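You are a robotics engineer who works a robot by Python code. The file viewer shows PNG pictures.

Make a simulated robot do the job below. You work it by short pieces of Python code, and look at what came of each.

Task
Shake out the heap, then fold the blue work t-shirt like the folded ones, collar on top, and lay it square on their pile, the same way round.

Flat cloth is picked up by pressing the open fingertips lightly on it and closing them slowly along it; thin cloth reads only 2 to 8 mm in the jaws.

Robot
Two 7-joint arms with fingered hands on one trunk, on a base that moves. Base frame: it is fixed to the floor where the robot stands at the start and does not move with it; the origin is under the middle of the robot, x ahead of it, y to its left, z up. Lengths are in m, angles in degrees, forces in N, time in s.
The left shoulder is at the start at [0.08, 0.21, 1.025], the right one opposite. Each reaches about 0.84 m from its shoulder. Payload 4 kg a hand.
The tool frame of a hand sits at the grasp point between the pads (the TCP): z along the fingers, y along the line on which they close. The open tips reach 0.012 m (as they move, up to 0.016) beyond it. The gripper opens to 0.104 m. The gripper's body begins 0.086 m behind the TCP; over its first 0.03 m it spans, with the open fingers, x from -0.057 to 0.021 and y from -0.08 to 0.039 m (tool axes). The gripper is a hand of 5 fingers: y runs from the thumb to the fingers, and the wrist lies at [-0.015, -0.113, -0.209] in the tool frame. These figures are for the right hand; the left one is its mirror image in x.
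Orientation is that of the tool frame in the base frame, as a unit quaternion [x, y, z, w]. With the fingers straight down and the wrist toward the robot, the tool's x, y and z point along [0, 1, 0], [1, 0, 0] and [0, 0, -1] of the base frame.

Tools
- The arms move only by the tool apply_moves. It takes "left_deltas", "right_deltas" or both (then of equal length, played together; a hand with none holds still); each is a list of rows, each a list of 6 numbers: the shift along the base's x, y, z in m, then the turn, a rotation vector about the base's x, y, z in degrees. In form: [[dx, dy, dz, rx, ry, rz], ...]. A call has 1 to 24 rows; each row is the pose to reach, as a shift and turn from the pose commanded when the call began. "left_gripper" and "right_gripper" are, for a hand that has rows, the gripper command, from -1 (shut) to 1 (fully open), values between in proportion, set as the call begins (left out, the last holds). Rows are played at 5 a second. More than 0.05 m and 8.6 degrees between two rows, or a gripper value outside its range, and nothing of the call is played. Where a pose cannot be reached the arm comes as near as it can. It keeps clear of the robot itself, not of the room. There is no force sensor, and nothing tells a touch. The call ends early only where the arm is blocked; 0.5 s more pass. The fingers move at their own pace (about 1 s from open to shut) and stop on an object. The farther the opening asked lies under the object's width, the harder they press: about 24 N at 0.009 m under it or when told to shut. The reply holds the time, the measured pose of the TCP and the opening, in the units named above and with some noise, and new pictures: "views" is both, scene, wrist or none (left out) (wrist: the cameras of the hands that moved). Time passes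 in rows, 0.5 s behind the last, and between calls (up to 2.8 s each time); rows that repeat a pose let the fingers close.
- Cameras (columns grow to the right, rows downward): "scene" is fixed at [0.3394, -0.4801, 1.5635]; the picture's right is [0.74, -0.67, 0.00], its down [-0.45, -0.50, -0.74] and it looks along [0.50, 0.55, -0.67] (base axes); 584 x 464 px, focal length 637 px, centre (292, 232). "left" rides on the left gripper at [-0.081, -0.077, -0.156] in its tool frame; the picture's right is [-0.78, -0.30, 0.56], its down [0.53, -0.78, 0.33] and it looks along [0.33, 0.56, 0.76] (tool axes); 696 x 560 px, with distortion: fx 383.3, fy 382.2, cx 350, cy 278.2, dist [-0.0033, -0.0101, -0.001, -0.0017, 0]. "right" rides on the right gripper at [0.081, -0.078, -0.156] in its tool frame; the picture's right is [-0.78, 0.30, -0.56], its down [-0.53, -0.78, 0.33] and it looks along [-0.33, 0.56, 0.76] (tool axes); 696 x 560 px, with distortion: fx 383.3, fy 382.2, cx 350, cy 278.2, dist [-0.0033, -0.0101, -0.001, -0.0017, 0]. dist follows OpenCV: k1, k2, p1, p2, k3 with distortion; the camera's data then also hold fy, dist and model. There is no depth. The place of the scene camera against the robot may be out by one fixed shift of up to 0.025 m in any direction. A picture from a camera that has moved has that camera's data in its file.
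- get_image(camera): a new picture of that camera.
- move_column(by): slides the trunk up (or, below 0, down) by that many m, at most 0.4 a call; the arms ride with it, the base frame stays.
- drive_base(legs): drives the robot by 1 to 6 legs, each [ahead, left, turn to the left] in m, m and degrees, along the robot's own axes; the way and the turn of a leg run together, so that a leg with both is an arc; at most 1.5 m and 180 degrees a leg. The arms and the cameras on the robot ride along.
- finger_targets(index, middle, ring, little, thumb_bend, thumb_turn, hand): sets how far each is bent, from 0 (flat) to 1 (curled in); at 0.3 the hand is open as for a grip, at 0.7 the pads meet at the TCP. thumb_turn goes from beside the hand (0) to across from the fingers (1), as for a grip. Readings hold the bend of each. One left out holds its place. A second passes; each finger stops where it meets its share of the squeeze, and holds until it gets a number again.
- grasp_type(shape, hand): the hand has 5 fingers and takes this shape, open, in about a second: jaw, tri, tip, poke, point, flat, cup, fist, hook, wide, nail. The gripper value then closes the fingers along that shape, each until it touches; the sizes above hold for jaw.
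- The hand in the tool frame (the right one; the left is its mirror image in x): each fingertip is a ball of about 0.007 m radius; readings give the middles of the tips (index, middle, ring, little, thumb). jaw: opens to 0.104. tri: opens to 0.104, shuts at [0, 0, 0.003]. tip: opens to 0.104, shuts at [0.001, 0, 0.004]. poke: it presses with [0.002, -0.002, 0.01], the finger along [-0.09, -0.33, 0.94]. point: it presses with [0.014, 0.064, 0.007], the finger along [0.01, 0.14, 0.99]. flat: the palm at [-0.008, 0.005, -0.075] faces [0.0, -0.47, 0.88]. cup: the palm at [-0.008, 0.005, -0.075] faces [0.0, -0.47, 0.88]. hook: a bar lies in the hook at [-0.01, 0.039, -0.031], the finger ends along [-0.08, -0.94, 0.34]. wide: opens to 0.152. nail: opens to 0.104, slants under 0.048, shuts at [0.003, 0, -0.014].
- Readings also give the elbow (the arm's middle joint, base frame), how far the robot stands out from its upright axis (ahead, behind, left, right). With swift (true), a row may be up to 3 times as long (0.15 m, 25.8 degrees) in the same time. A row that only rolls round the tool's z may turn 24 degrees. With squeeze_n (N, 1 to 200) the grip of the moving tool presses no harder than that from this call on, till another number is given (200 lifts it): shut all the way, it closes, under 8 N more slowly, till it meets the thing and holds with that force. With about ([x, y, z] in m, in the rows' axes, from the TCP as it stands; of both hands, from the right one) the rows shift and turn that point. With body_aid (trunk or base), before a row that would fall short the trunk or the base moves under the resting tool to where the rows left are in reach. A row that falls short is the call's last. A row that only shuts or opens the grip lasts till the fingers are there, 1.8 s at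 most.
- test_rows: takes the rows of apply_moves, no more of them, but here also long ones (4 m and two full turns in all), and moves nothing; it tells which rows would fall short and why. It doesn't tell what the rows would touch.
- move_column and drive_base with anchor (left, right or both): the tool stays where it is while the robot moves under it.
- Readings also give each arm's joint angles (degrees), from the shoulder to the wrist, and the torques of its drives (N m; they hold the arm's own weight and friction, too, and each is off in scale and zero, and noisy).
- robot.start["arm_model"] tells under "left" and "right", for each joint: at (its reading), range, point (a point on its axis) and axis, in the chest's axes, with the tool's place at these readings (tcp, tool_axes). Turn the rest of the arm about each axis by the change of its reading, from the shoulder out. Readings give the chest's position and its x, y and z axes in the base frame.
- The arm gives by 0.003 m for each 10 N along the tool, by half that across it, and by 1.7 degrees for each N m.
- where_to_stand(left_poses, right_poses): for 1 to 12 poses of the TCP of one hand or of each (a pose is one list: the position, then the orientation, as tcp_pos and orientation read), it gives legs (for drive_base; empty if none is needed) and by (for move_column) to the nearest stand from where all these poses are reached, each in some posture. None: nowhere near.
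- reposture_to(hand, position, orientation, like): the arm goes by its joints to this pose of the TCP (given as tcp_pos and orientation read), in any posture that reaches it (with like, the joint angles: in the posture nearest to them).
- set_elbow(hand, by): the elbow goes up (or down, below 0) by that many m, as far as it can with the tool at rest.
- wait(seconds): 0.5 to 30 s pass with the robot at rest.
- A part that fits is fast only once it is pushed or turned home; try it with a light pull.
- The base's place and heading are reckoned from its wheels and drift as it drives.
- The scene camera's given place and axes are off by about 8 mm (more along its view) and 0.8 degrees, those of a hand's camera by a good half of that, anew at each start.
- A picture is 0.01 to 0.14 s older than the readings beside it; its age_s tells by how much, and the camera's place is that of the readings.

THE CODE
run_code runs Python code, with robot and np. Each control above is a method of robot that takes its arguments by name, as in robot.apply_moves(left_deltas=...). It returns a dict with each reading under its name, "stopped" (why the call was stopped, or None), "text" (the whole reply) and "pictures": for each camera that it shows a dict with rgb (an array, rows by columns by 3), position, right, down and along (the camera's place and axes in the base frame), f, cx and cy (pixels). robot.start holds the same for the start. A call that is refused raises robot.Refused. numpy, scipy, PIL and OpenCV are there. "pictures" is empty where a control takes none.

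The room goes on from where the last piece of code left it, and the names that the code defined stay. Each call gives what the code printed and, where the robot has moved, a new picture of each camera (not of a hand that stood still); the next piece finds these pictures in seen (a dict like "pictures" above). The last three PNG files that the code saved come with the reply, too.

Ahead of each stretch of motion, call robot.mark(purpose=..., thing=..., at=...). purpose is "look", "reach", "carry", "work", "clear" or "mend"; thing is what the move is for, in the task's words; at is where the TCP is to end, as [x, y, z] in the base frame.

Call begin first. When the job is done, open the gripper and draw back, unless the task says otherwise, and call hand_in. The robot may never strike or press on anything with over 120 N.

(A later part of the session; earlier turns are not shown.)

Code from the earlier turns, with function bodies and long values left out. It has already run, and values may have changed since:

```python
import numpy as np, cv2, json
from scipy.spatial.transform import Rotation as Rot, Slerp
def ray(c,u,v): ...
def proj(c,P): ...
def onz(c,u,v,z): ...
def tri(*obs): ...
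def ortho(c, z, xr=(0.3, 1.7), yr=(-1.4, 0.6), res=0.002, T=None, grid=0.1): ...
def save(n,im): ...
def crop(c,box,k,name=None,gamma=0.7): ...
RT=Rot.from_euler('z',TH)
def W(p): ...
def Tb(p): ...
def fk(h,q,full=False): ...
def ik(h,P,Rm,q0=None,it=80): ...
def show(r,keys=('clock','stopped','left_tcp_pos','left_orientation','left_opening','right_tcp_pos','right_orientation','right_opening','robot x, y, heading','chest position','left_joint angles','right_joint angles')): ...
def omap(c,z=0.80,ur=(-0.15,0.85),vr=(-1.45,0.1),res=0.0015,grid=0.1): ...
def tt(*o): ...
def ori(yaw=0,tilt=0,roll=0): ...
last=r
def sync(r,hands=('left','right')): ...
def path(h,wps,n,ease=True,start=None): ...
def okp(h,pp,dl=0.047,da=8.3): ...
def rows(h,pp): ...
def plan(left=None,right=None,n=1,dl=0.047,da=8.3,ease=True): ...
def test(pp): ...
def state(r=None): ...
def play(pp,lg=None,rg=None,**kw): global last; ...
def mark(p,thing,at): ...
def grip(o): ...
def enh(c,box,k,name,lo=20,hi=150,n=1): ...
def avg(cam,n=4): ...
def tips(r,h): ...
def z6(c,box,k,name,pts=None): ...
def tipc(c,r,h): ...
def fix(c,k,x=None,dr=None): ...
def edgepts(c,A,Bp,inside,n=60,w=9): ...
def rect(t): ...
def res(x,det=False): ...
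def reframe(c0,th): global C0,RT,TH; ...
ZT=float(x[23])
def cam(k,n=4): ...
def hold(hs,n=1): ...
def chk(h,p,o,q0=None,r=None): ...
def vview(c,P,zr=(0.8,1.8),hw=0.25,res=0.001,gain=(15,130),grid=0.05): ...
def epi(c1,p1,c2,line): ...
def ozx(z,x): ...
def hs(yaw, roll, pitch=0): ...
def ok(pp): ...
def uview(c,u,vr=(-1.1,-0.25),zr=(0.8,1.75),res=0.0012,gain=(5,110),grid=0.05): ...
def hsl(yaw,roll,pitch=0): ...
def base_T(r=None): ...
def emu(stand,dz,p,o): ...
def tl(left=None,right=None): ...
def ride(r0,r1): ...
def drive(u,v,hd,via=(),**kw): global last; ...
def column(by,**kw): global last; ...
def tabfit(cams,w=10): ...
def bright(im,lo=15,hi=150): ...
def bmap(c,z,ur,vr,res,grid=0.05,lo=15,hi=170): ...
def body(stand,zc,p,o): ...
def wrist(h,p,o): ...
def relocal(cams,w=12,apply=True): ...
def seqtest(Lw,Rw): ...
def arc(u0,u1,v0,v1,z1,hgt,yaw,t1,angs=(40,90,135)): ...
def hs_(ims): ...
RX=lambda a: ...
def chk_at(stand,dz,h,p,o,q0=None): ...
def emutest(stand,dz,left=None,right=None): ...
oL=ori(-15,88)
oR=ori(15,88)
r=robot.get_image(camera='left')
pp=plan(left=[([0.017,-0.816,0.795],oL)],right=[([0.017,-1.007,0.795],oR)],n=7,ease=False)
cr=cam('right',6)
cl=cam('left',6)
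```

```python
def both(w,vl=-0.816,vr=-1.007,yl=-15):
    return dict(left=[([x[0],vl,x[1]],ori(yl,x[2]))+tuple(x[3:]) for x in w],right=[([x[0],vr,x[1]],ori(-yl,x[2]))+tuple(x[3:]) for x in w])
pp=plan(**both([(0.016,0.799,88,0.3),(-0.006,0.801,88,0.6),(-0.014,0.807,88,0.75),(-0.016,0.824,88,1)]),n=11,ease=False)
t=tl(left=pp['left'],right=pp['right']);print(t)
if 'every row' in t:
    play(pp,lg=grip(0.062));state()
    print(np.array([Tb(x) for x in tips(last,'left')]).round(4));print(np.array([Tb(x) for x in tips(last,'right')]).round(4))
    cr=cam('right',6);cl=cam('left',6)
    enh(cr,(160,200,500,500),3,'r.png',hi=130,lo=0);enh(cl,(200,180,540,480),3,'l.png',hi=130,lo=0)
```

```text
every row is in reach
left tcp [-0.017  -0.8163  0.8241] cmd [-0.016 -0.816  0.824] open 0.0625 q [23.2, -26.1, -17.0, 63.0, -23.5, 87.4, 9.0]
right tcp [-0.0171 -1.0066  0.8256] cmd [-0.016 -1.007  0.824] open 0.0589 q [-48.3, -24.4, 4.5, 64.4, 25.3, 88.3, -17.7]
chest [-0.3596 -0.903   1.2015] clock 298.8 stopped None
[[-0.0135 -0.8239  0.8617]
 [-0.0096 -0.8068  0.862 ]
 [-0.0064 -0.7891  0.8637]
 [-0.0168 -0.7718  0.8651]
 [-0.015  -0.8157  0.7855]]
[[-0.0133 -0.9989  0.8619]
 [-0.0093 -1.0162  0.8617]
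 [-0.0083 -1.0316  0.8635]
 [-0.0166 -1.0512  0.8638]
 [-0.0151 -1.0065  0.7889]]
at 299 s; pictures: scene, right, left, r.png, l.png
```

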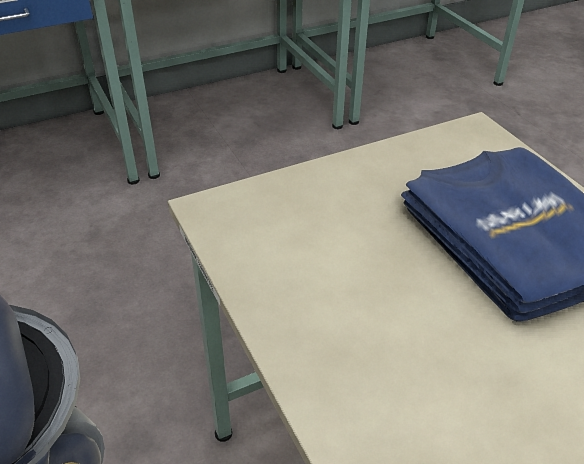

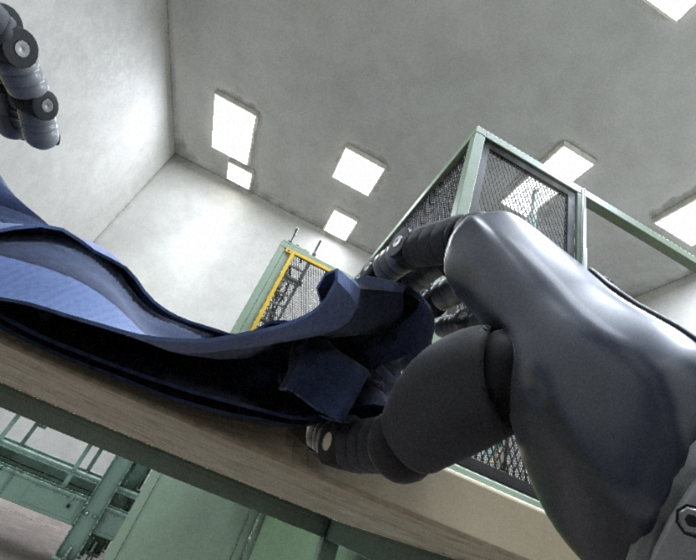

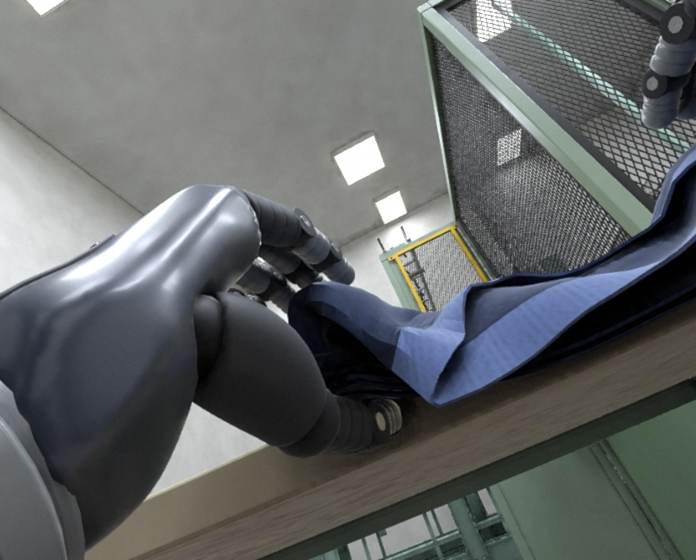

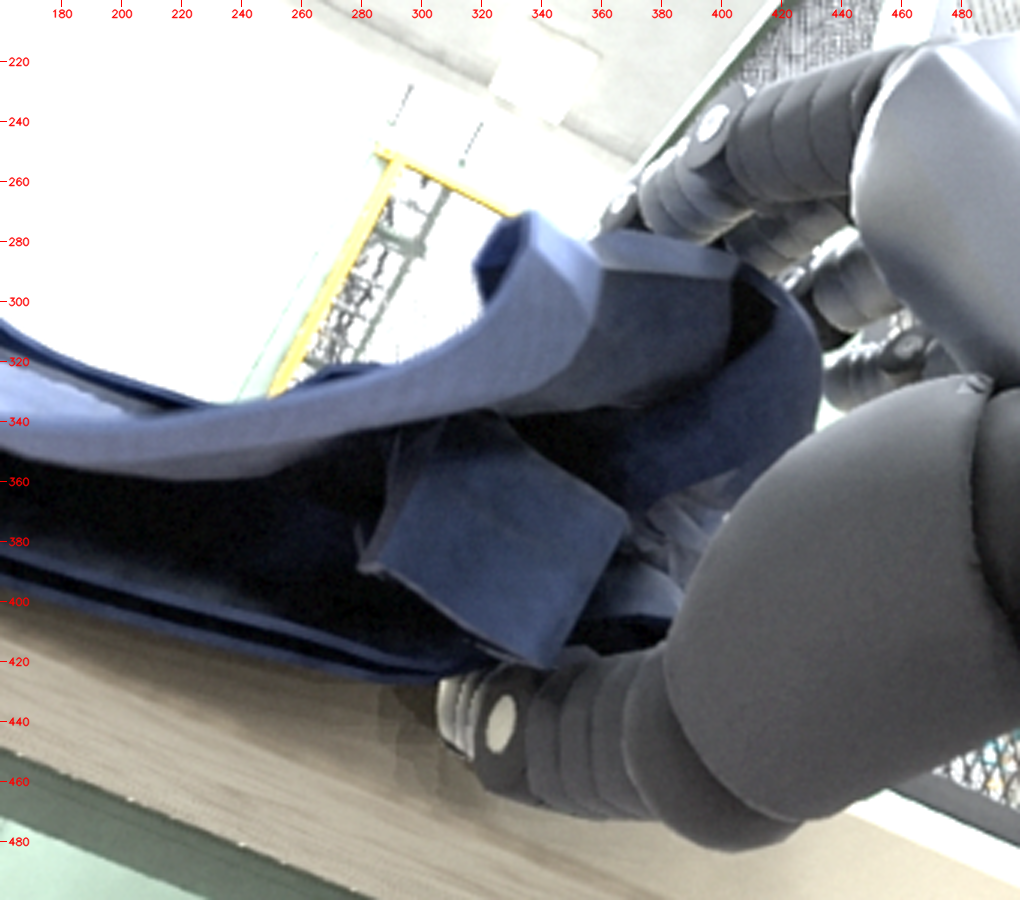

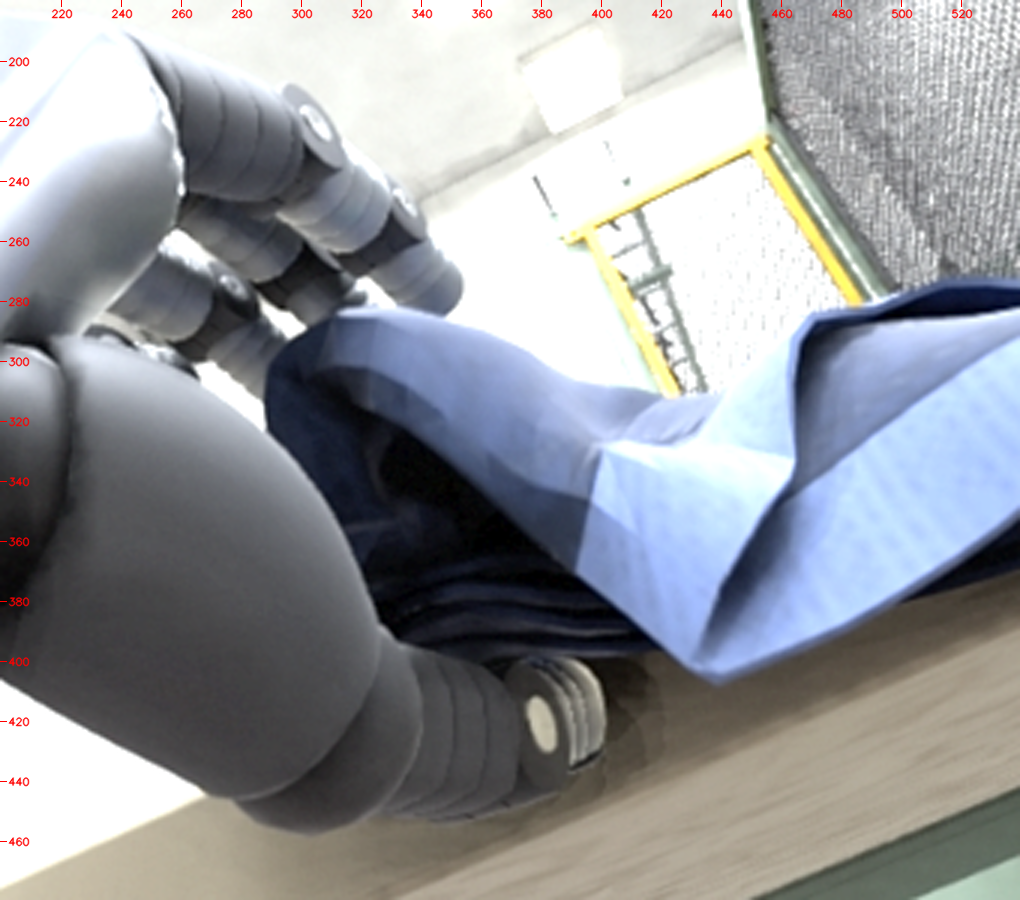

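```python
pp=plan(**both([(-0.017,0.822,88,0.3),(-0.018,0.811,88,0.75),(-0.018,0.811,88,1)]),n=11,ease=False)
play(pp,lg=-1,rg=-1);state()
print(last['left_fingertips'],last['right_fingertips'])
cr=cam('right',6);cl=cam('left',6)
enh(cr,(160,200,500,500),3,'r.png',hi=130,lo=0);enh(cl,(200,180,540,480),3,'l.png',hi=130,lo=0)
```

```text
left tcp [-0.0182 -0.8165  0.8115] cmd [-0.018 -0.816  0.811] open 0.0 q [23.6, -24.2, -17.7, 58.7, -22.9, 89.7, 7.8]
right tcp [-0.0184 -1.0069  0.8125] cmd [-0.018 -1.007  0.811] open 0.0 q [-48.2, -22.4, 4.5, 59.9, 25.0, 90.8, -16.7]
chest [-0.3597 -0.9031  1.2015] clock 303.1 stopped None
[[-0.0068, 0.0045, 0.0048], [0.0106, 0.0048, 0.0043], [0.0285, 0.0011, 0.0009], [0.0423, 0.0021, -0.0119], [0.0, -0.0133, 0.0037]] [[0.0071, 0.0039, 0.004], [-0.0096, 0.0041, 0.0047], [-0.0276, 0.0033, 0.0013], [-0.0435, 0.0014, -0.0115], [-0.0016, -0.018, 0.0041]]
at 304 s; pictures: scene, right, left, r.png, l.png
```

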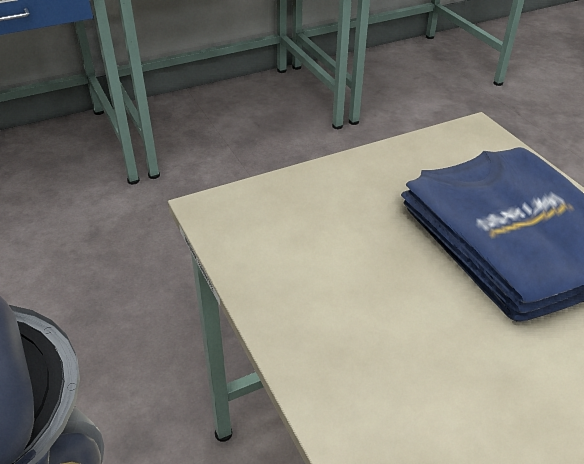

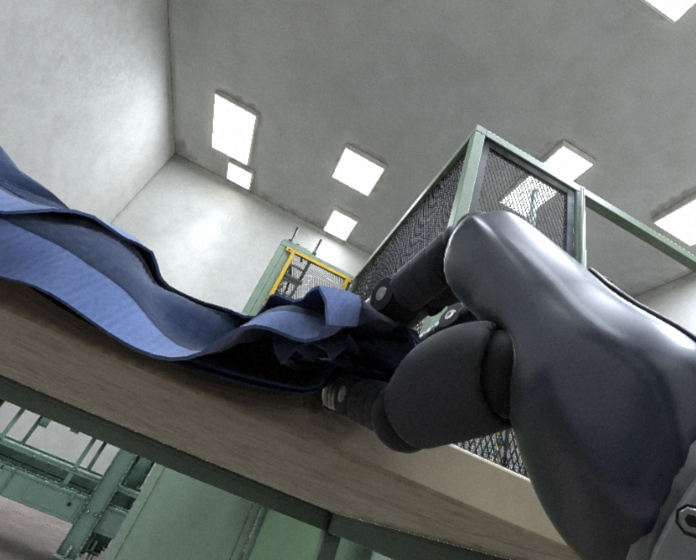

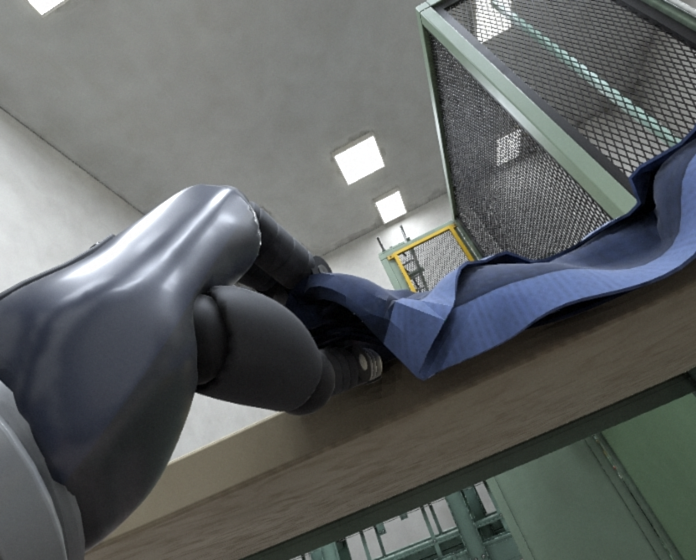

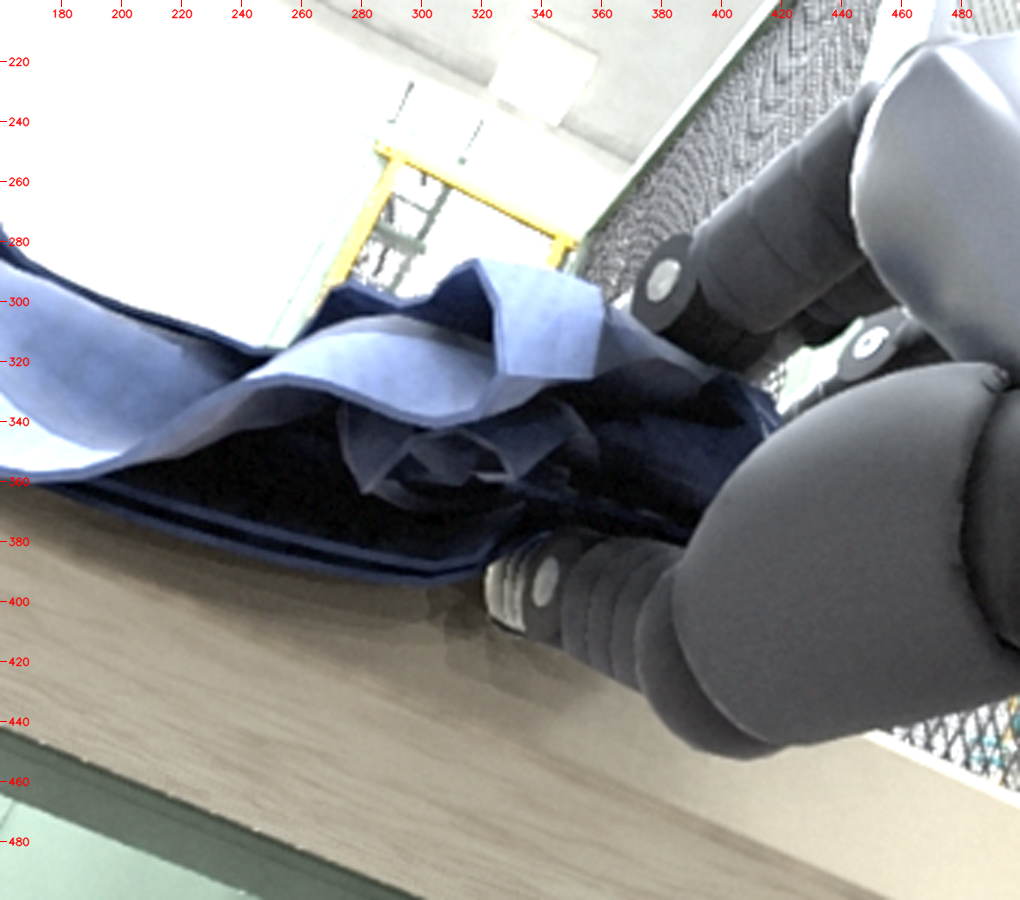

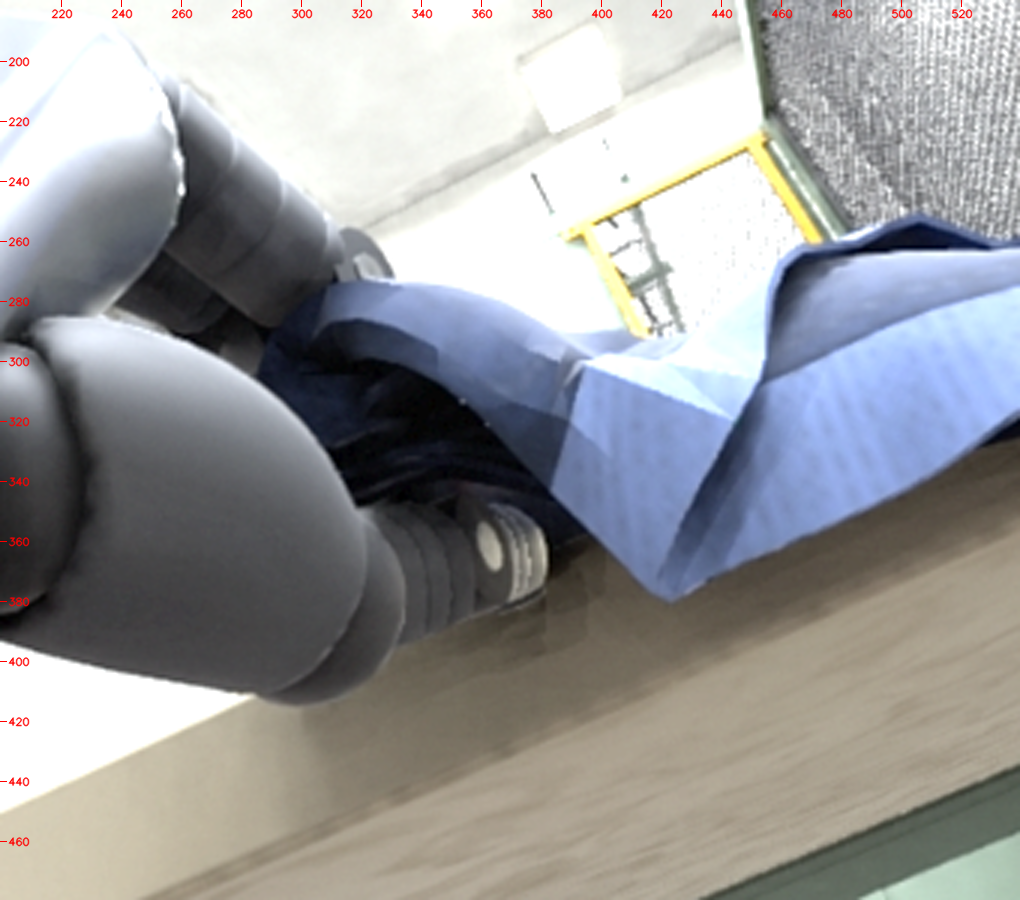

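```python
pp=plan(**both([(-0.005,0.86,80,0.13),(0.06,0.96,65,0.4),(0.15,1.07,52,0.7),(0.26,1.19,42,1)]),n=18)
t=tl(left=pp['left'],right=pp['right']);print(len(pp['left']),t)
if 'every row' in t:
    mark('carry','folded blue work t-shirt',[0.625,-0.22,0.865])
    p1={h:pp[h][:8] for h in pp};p2={h:pp[h][8:] for h in pp}
    play(p1);state();print(last['left_fingertips'],last['right_fingertips'])
    cr=cam('right',4);cl=cam('left',4)
    enh(cr,(0,0,696,560),1.5,'r.png',hi=180,lo=0);enh(cl,(0,0,696,560),1.5,'l.png',hi=180,lo=0)
```

```text
18 every row is in reach
left tcp [ 0.0686 -0.8166  0.9729] cmd [ 0.0691 -0.816   0.9723] open 0.0 q [6.5, -31.9, -15.5, 118.6, -41.3, 15.6, 33.9]
right tcp [ 0.0686 -1.0069  0.9742] cmd [ 0.0691 -1.007   0.9723] open 0.0 q [-36.3, -33.6, 12.4, 119.7, 44.4, 18.0, -38.3]
chest [-0.3595 -0.9032  1.2009] clock 305.7 stopped None
[[-0.0075, 0.0047, 0.0046], [0.0113, 0.0036, 0.0036], [0.0285, 0.0011, 0.0009], [0.0423, 0.0021, -0.0119], [0.0, -0.0133, 0.0037]] [[0.0061, 0.0032, 0.0036], [-0.014, 0.0038, 0.0048], [-0.0282, 0.0006, 0.0008], [-0.0435, 0.0014, -0.0115], [-0.0002, -0.0181, 0.0037]]
at 306 s; pictures: scene, right, left, r.png, l.png
```

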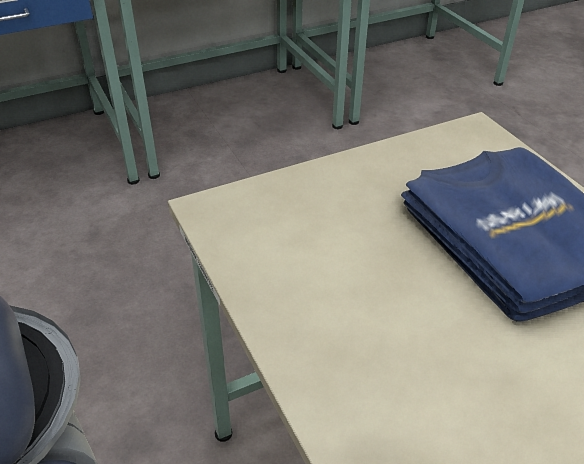

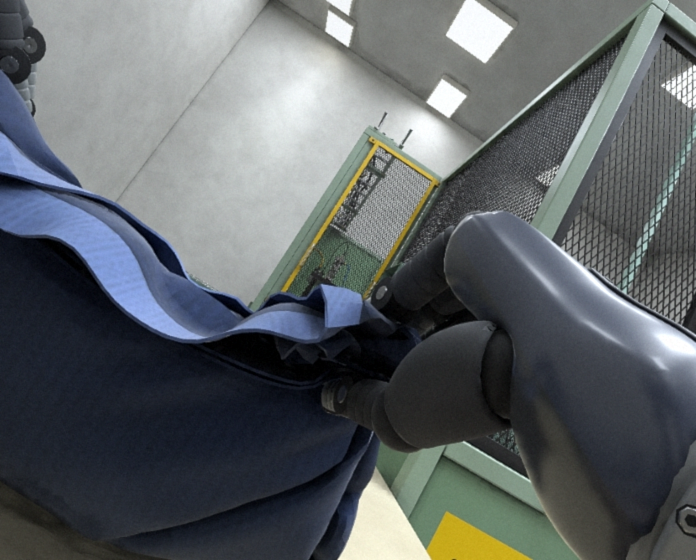

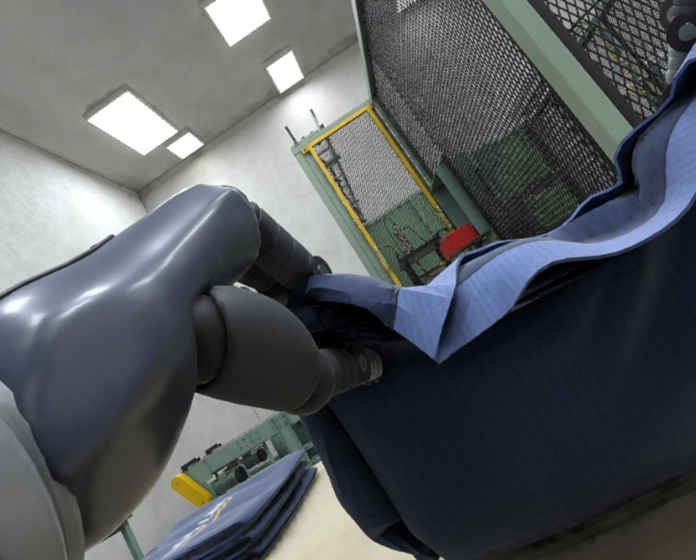

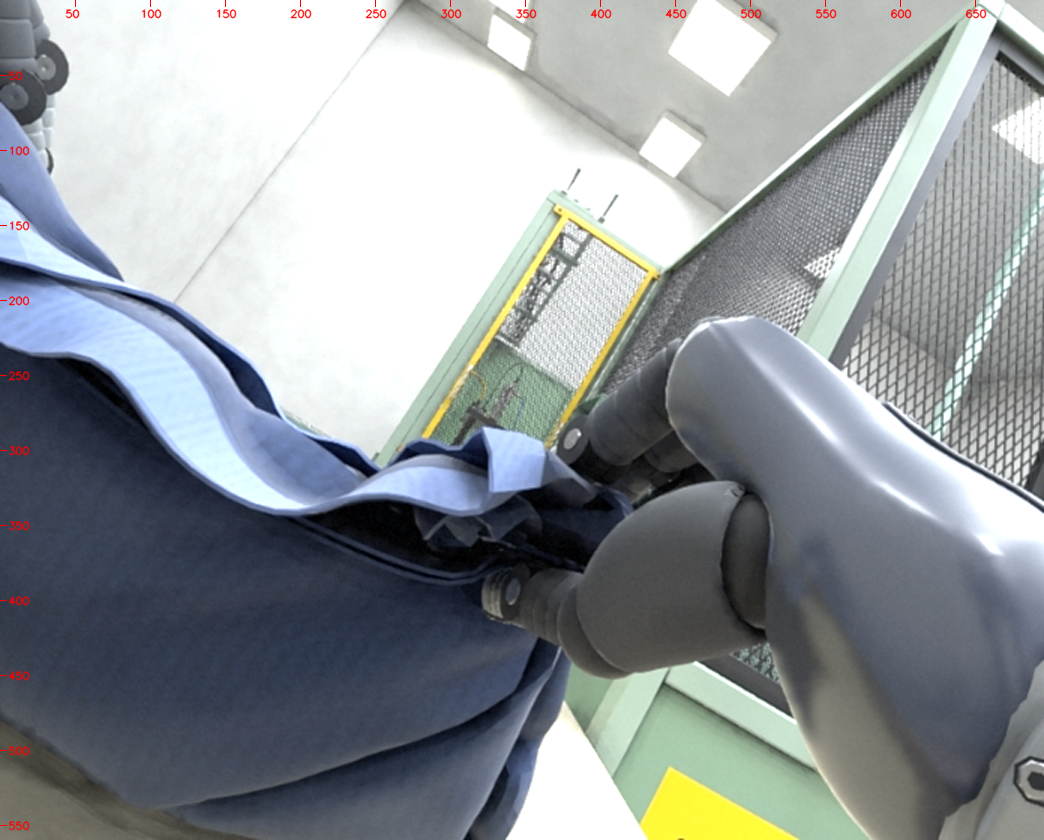

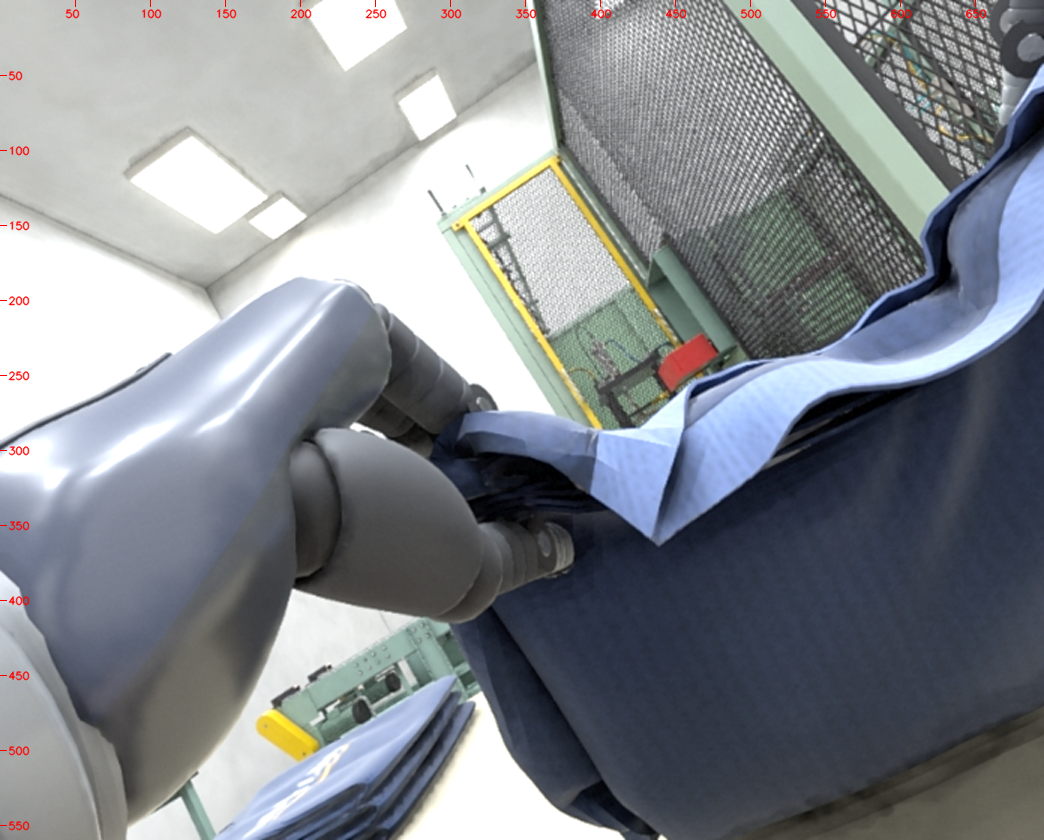

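```python
play(p2);state();print(last['left_fingertips'],last['right_fingertips'],Tb(last['left_elbow']),Tb(last['right_elbow']))
cr=cam('right',4);cl=cam('left',4)
enh(cr,(0,0,696,560),1.3,'r.png',hi=180,lo=0);enh(cl,(0,0,696,560),1.3,'l.png',hi=180,lo=0)
print(base_T(),{k:last[k] for k in last if 'stand' in k or 'out' in k})
```

```text
left tcp [ 0.2601 -0.8166  1.1906] cmd [ 0.26  -0.816  1.19 ] open 0.0 q [-34.9, 55.5, 32.1, 104.2, -4.3, -74.9, -24.7]
right tcp [ 0.2599 -1.0065  1.1915] cmd [ 0.26  -1.007  1.19 ] open 0.0 q [10.8, 51.6, -19.7, 105.6, 15.8, -73.4, 8.6]
chest [-0.3569 -0.903   1.2013] clock 308.8 stopped None
[[-0.0075, 0.0047, 0.0046], [0.0113, 0.0036, 0.0036], [0.0285, 0.0011, 0.0009], [0.0423, 0.0021, -0.0119], [0.0, -0.0133, 0.0037]] [[0.0061, 0.0032, 0.0036], [-0.0149, 0.0027, 0.005], [-0.0279, 0.0003, 0.0007], [-0.0435, 0.0014, -0.0115], [-0.0002, -0.0181, 0.0037]] [-0.0918 -0.8342  1.0181] [-0.0596 -1.1582  1.001 ]
(np.float64(-0.36274355638716477), np.float64(-0.9027858057078647), np.float64(0.7064614921018553)) {"left joints allow a turn about the tool's z of": [200.0, -180.0], "right joints allow a turn about the tool's z of": [180.0, -200.0], 'stands out': [0.64, 0.27, 0.3, 0.32]}
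at 309 s; pictures: scene, right, left, r.png, l.png
```

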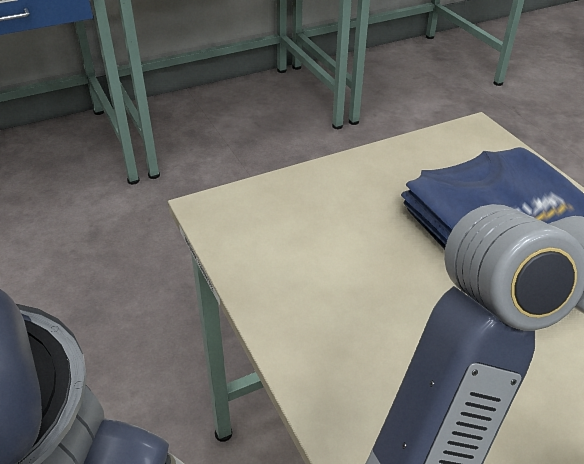

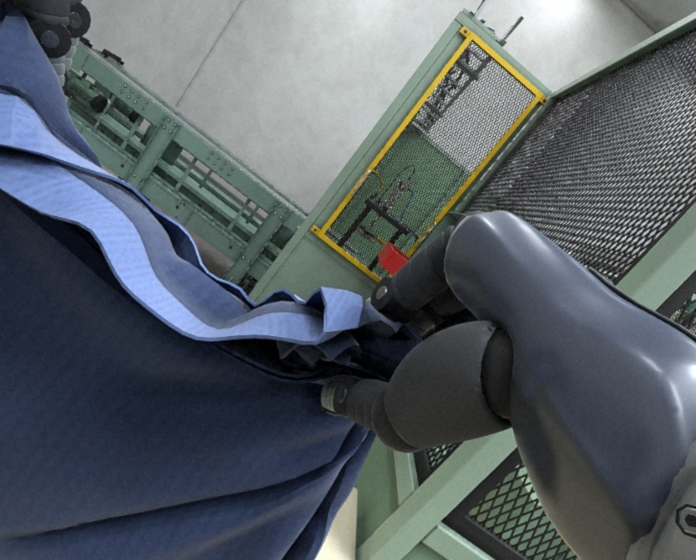

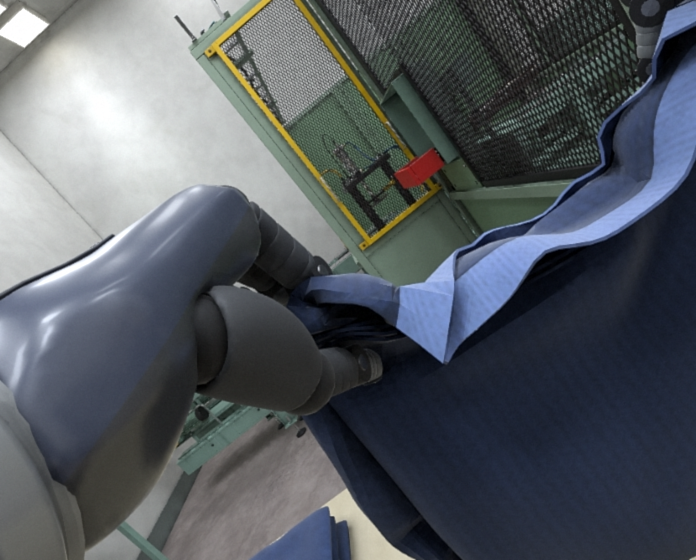

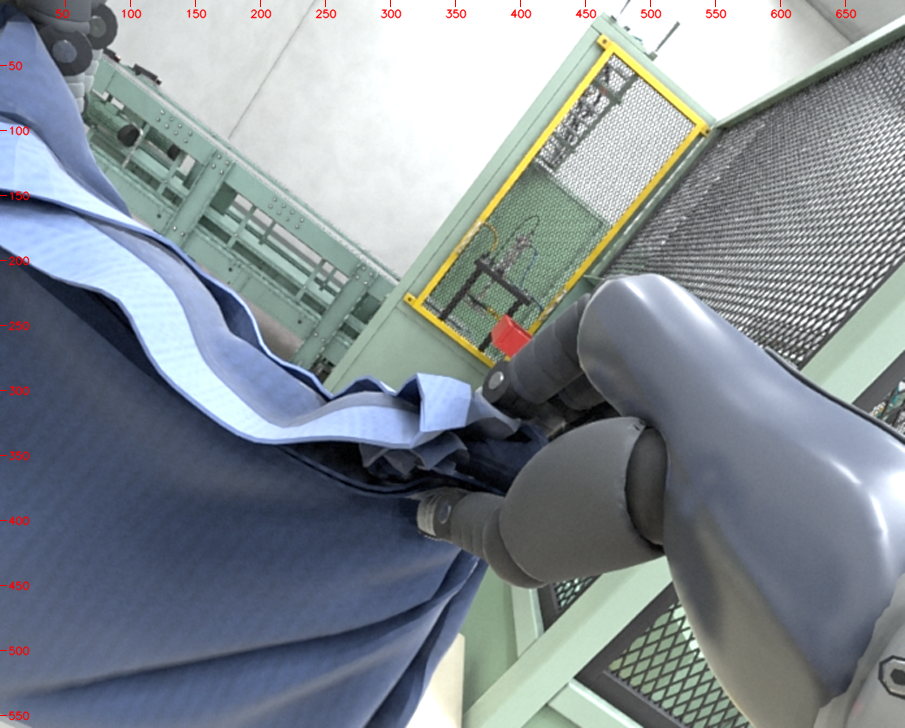

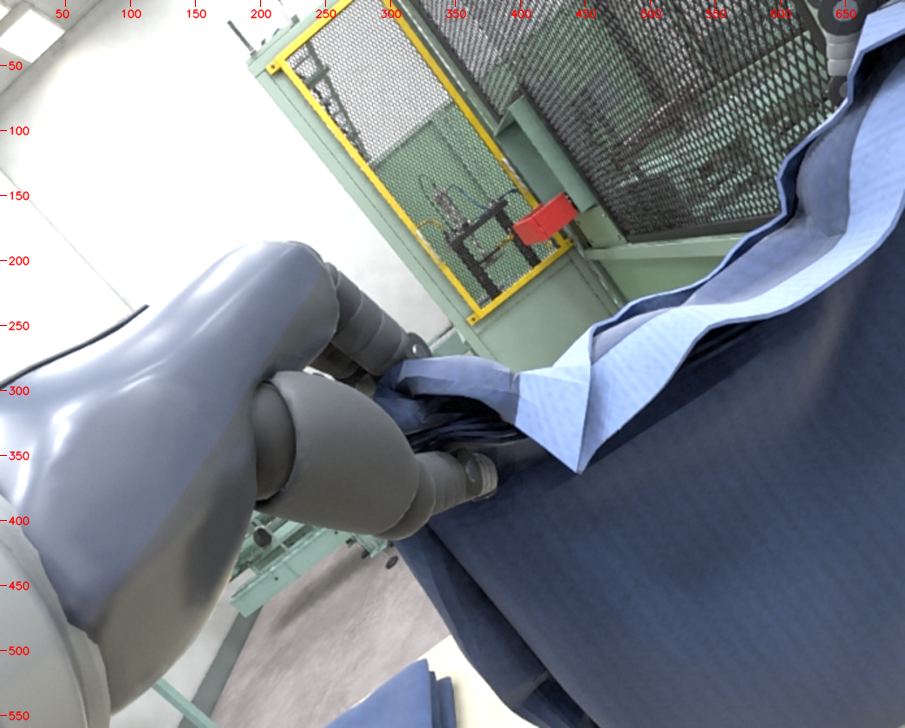

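```python
drive(-0.42,-0.04,0);state()
cs=cam('scene',8)
save('s.png',cv2.resize(bright(cs['rgb'],10,200),None,fx=2,fy=2,interpolation=cv2.INTER_CUBIC))
print(last['left_fingertips'],last['right_fingertips'])
```

```text
base [-0.421 -0.033  0.606] None
left tcp [0.2008 0.0502 1.1902] cmd [0.2008 0.0502 1.1902] open 0.0 q [-34.9, 55.5, 32.1, 104.3, -4.2, -74.9, -24.7]
right tcp [ 0.2004 -0.1399  1.1907] cmd [ 0.2004 -0.1399  1.1907] open 0.0 q [10.9, 51.6, -19.7, 105.6, 15.8, -73.3, 8.5]
chest [-0.4163 -0.0348  1.2013] clock 315.1 stopped None
[[-0.0075, 0.0047, 0.0046], [0.0113, 0.0036, 0.0036], [0.0285, 0.0011, 0.0009], [0.0423, 0.0021, -0.0119], [0.0, -0.0133, 0.0037]] [[0.0061, 0.0032, 0.0036], [-0.0149, 0.0027, 0.005], [-0.0279, 0.0003, 0.0007], [-0.0435, 0.0014, -0.0115], [-0.0002, -0.0181, 0.0037]]
at 315 s; pictures: scene, right, left, s.png
```

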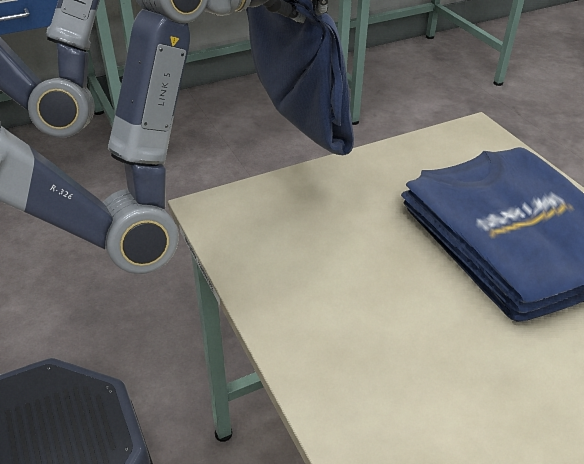

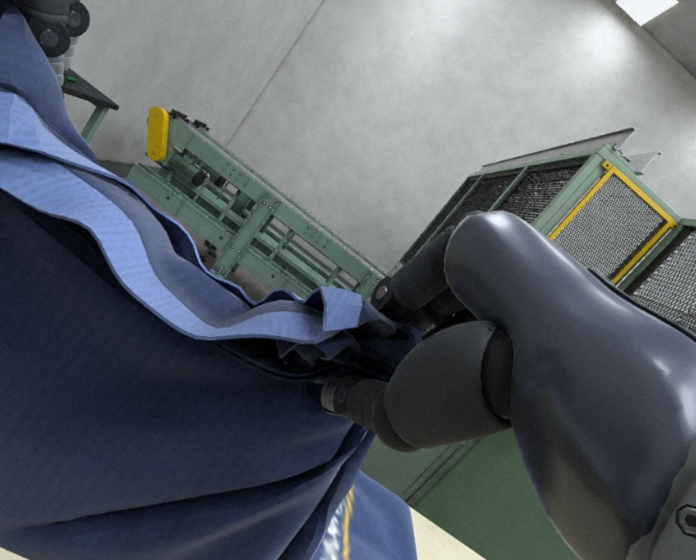

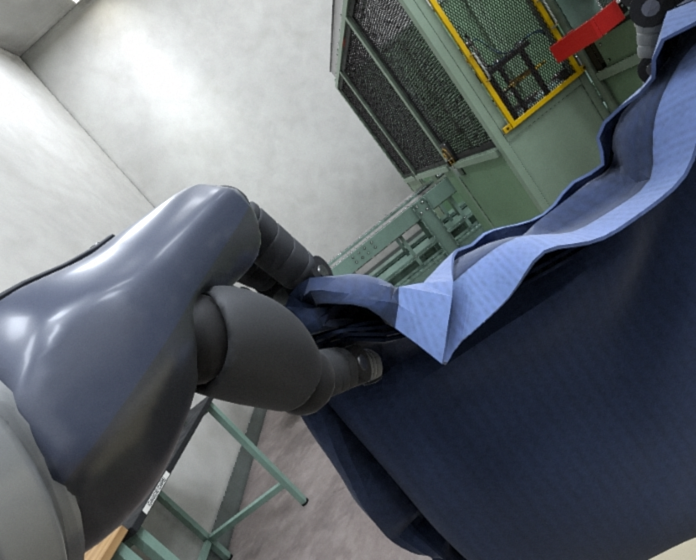

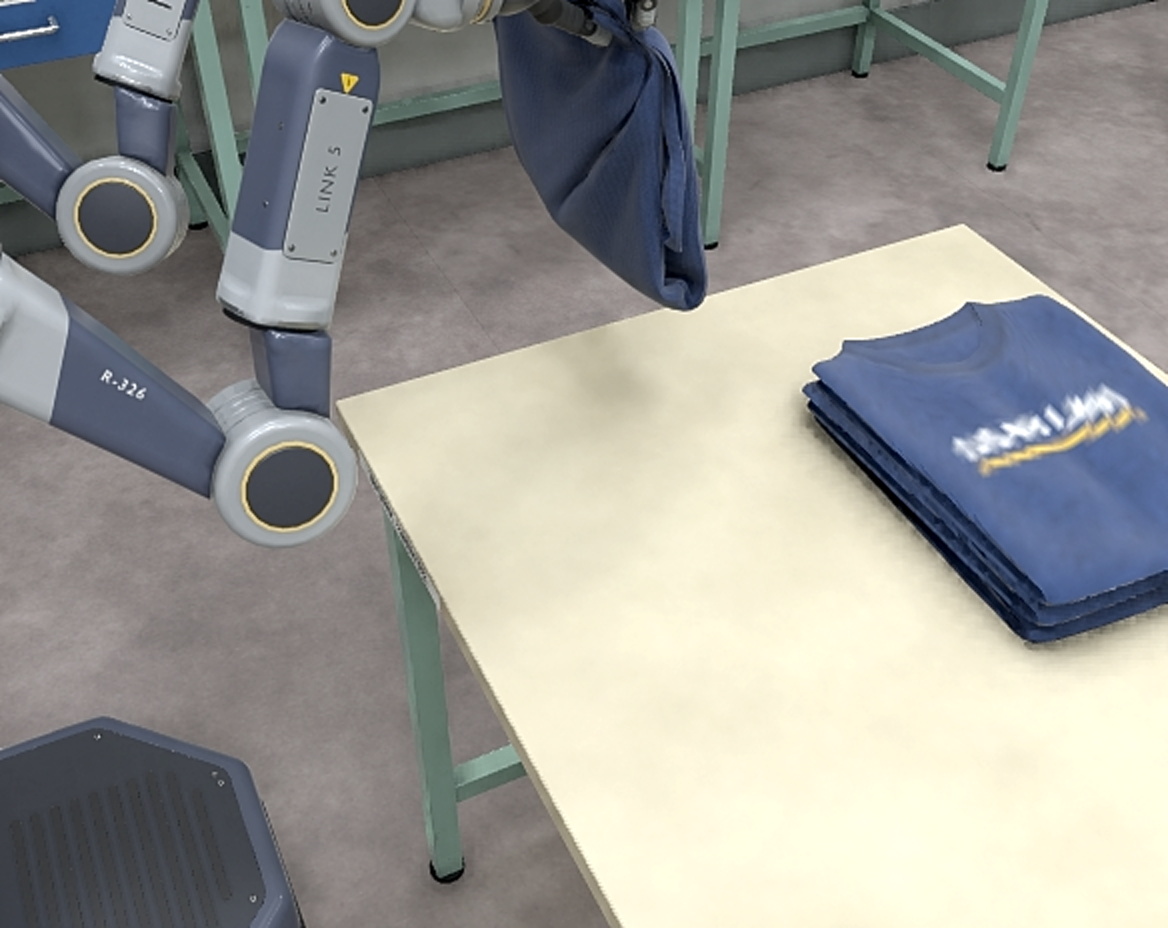

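```python
print(proj(cs,W([[0,0,ZT],[0.7392,0,ZT]])),Tb(cs['position']))
def onv(c,x,y,v):
    o=Tb(c['position']);d=Tb(onz(c,x,y,0.5))-o;return o+d*(v-o[1])/d[1]
def onu(c,x,y,u):
    o=Tb(c['position']);d=Tb(onz(c,x,y,0.5))-o;return o+d*(u-o[0])/d[0]
print(onv(cs,343,154,-0.17),onu(cs,343,154,0.215),onv(cs,277,108,0.08),onu(cs,277,108,0.2))
print('right tcp px',proj(cs,np.array([last['right_tcp_pos']])))
z6(cs,(230,0,380,170),6,'a.png')
```

```text
[[162.7336 200.5825]
 [477.9092 111.7168]] [-0.196  -0.944   1.5522]
[ 0.284  -0.17    0.9249] [ 0.215  -0.2813  1.0151] [0.2754 0.08   0.8834] [ 0.2    -0.0839  0.9904]
right tcp px [[292.4712   3.4028]]
at 315 s; pictures: a.png
```

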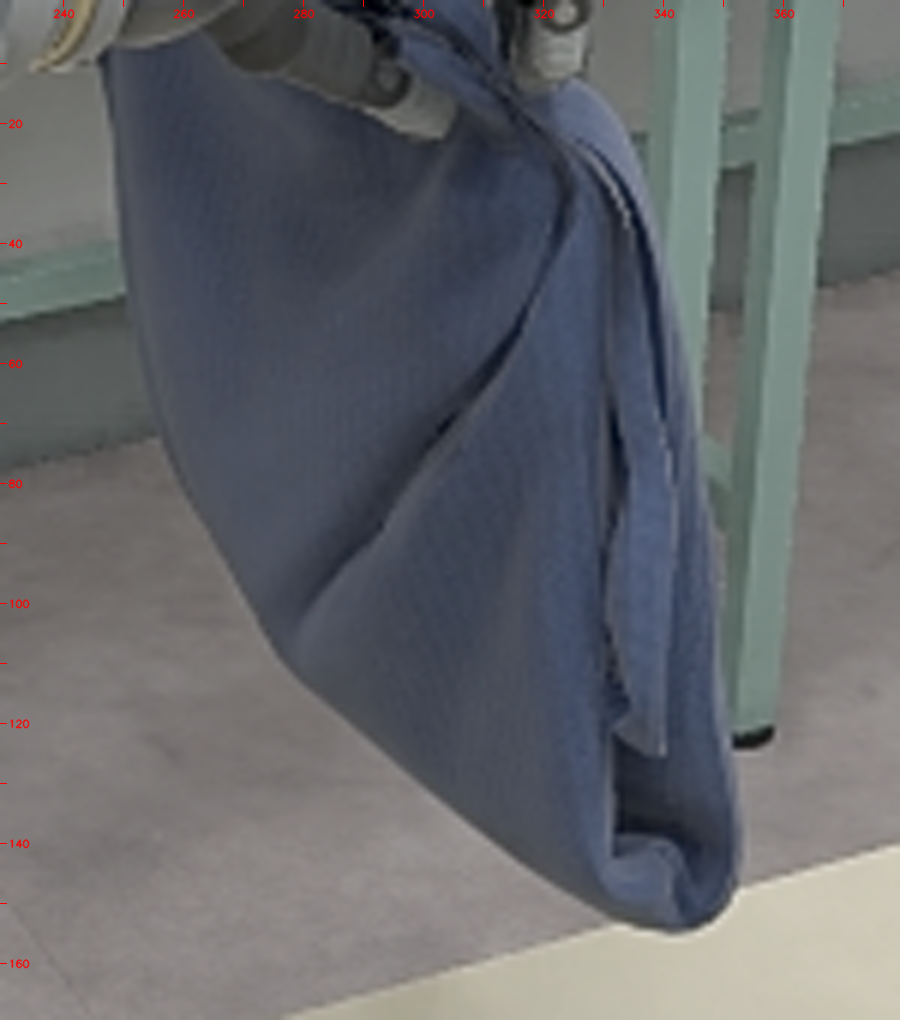

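```python
from scipy.optimize import least_squares
K=np.array([[0,0,ZT],[0.7392,0,ZT],[0.7392,-1.3014,ZT],[0,-1.3014,ZT]]);KW=W(K);cen=KW.mean(0)
E=[]
for e in (0,1,3):
    A_,B_=KW[e],KW[(e+1)%4];ins=cen-(A_+B_)/2;ins/=np.linalg.norm(ins)
    pts=edgepts(cs,A_,B_,ins,n=200,w=12);print(e,len(pts))
    E+=[(e,p) for p in pts]
Q=np.array([Tb(onz(cs,*p,ZT)) for e,p in E]);ee=np.array([e for e,p in E])
def resid(x):
    R=Rot.from_euler('z',x[2]);q=R.apply(Q)+[x[0],x[1],0]
    return np.where(ee==0,q[:,1],np.where(ee==1,q[:,0]-0.7392,q[:,0]))
s=least_squares(resid,[0,0,0],loss='soft_l1',f_scale=0.002);print(s.x,np.degrees(s.x[2]),[np.median(np.abs(resid(s.x)[ee==e])).round(4) for e in (0,1,3)])
Rz_=Rot.from_euler('z',s.x[2])
SC={'position':Rz_.apply(Tb(cs['position']))+[s.x[0],s.x[1],0]}
for k in ('right','down','along'): SC[k]=Rz_.apply(RT.inv().apply(cs[k]))
def scn(n=8):
    c=cam('scene',n);c['position']=W(SC['position'])
    for k in ('right','down','along'): c[k]=RT.apply(SC[k])
    return c
cs=scn();print(SC['position'],proj(cs,W([[0,0,ZT],[0.7392,0,ZT]])))
save('m.png',bmap(cs,0.843,(0.3,0.76),(-0.62,-0.1),0.0006,0.05,lo=10,hi=200))
tp=tips(last,'right');px=proj(cs,tp);print(px)
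z6(cs,(250,0,350,60),9,'a.png',pts=[(p[0],p[1],4.5) for p in px])
```

```text
0 184
1 16
3 87
[-0.0076  0.0027 -0.0012] -0.06741414741338499 [np.float64(0.0002), np.float64(0.0001), np.float64(0.0002)]
[-0.2047 -0.941   1.5522] [[167.0758 200.2932]
 [481.1126 111.3395]]
[[297.7863   1.3081]
 [307.8674   6.6393]
 [311.6538   9.2489]
 [315.5606   7.2113]
 [292.3656  15.3098]]
at 315 s; pictures: m.png, a.png
```

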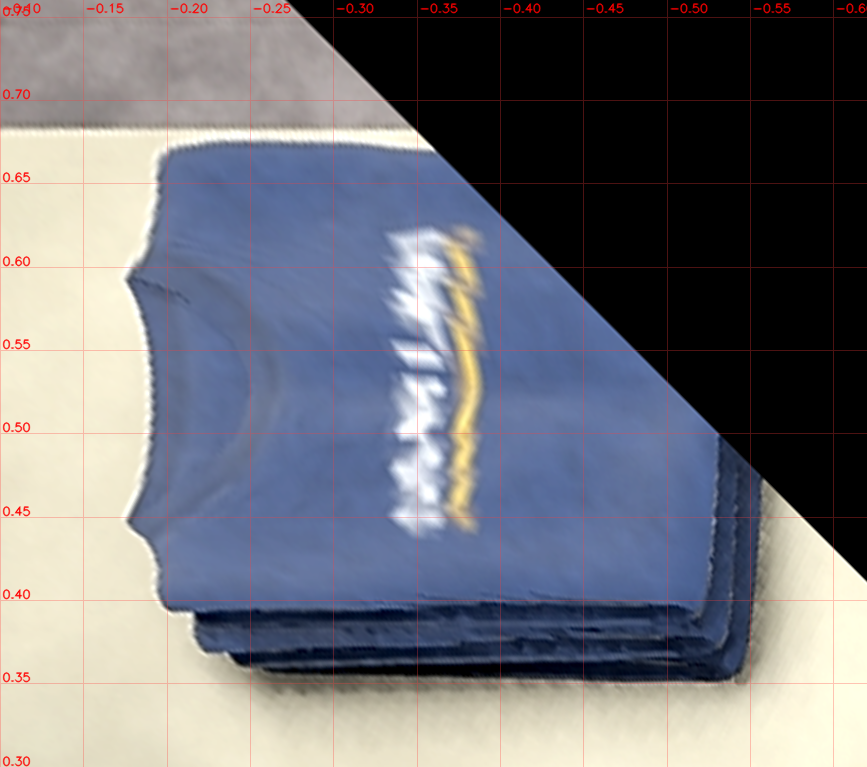

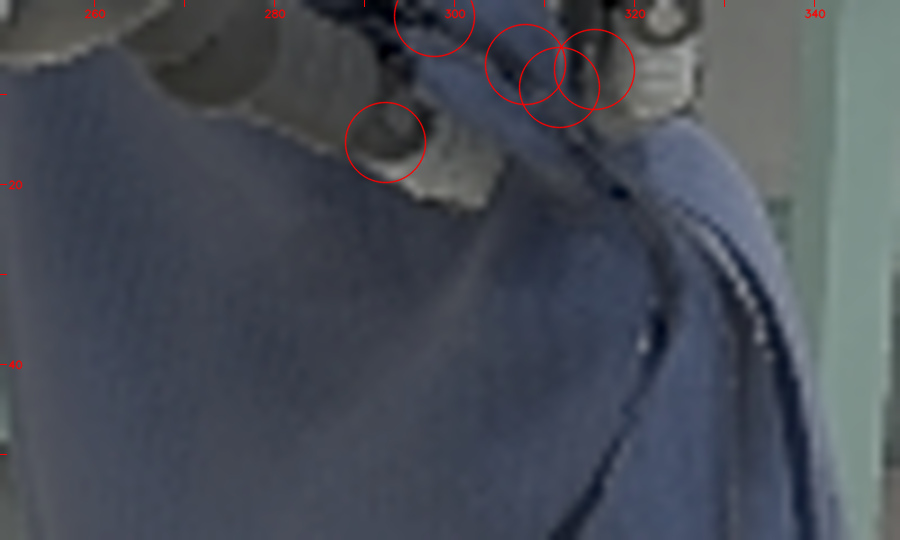

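```python
drive(0.55,0.37,-90);state()
print(last['left_fingertips'],last['right_fingertips'])
cs=scn();cr=cam('right',6);cl=cam('left',6)
save('s.png',cv2.resize(bright(cs['rgb'],10,200),None,fx=2,fy=2,interpolation=cv2.INTER_CUBIC))
relocal([cl,cr],w=25,apply=False)
```

```text
base [  0.566   0.364 -91.694] None
left tcp [ 0.6293 -0.2585  1.1902] cmd [ 0.6293 -0.2585  1.1902] open 0.0 q [-34.9, 55.5, 32.1, 104.3, -4.3, -74.9, -24.7]
right tcp [ 0.4394 -0.2517  1.1908] cmd [ 0.4394 -0.2517  1.1908] open 0.0 q [10.9, 51.6, -19.7, 105.6, 15.9, -73.4, 8.5]
chest [0.5648 0.3611 1.2013] clock 321.7 stopped None
[[-0.0072, 0.0048, 0.0052], [0.0113, 0.0036, 0.0036], [0.0281, 0.0, 0.0], [0.0423, 0.0021, -0.0119], [-0.0029, -0.0144, 0.005]] [[0.0061, 0.0032, 0.0036], [-0.0149, 0.0027, 0.005], [-0.0276, 0.0006, 0.0006], [-0.0435, 0.0014, -0.0115], [-0.0039, -0.019, 0.0043]]
table shift du,dv (at u .3, v -.9), deg: [-0.0062  0.    ] 0.03 n 24 rms 0.0004
at 322 s; pictures: scene, right, left, s.png
```

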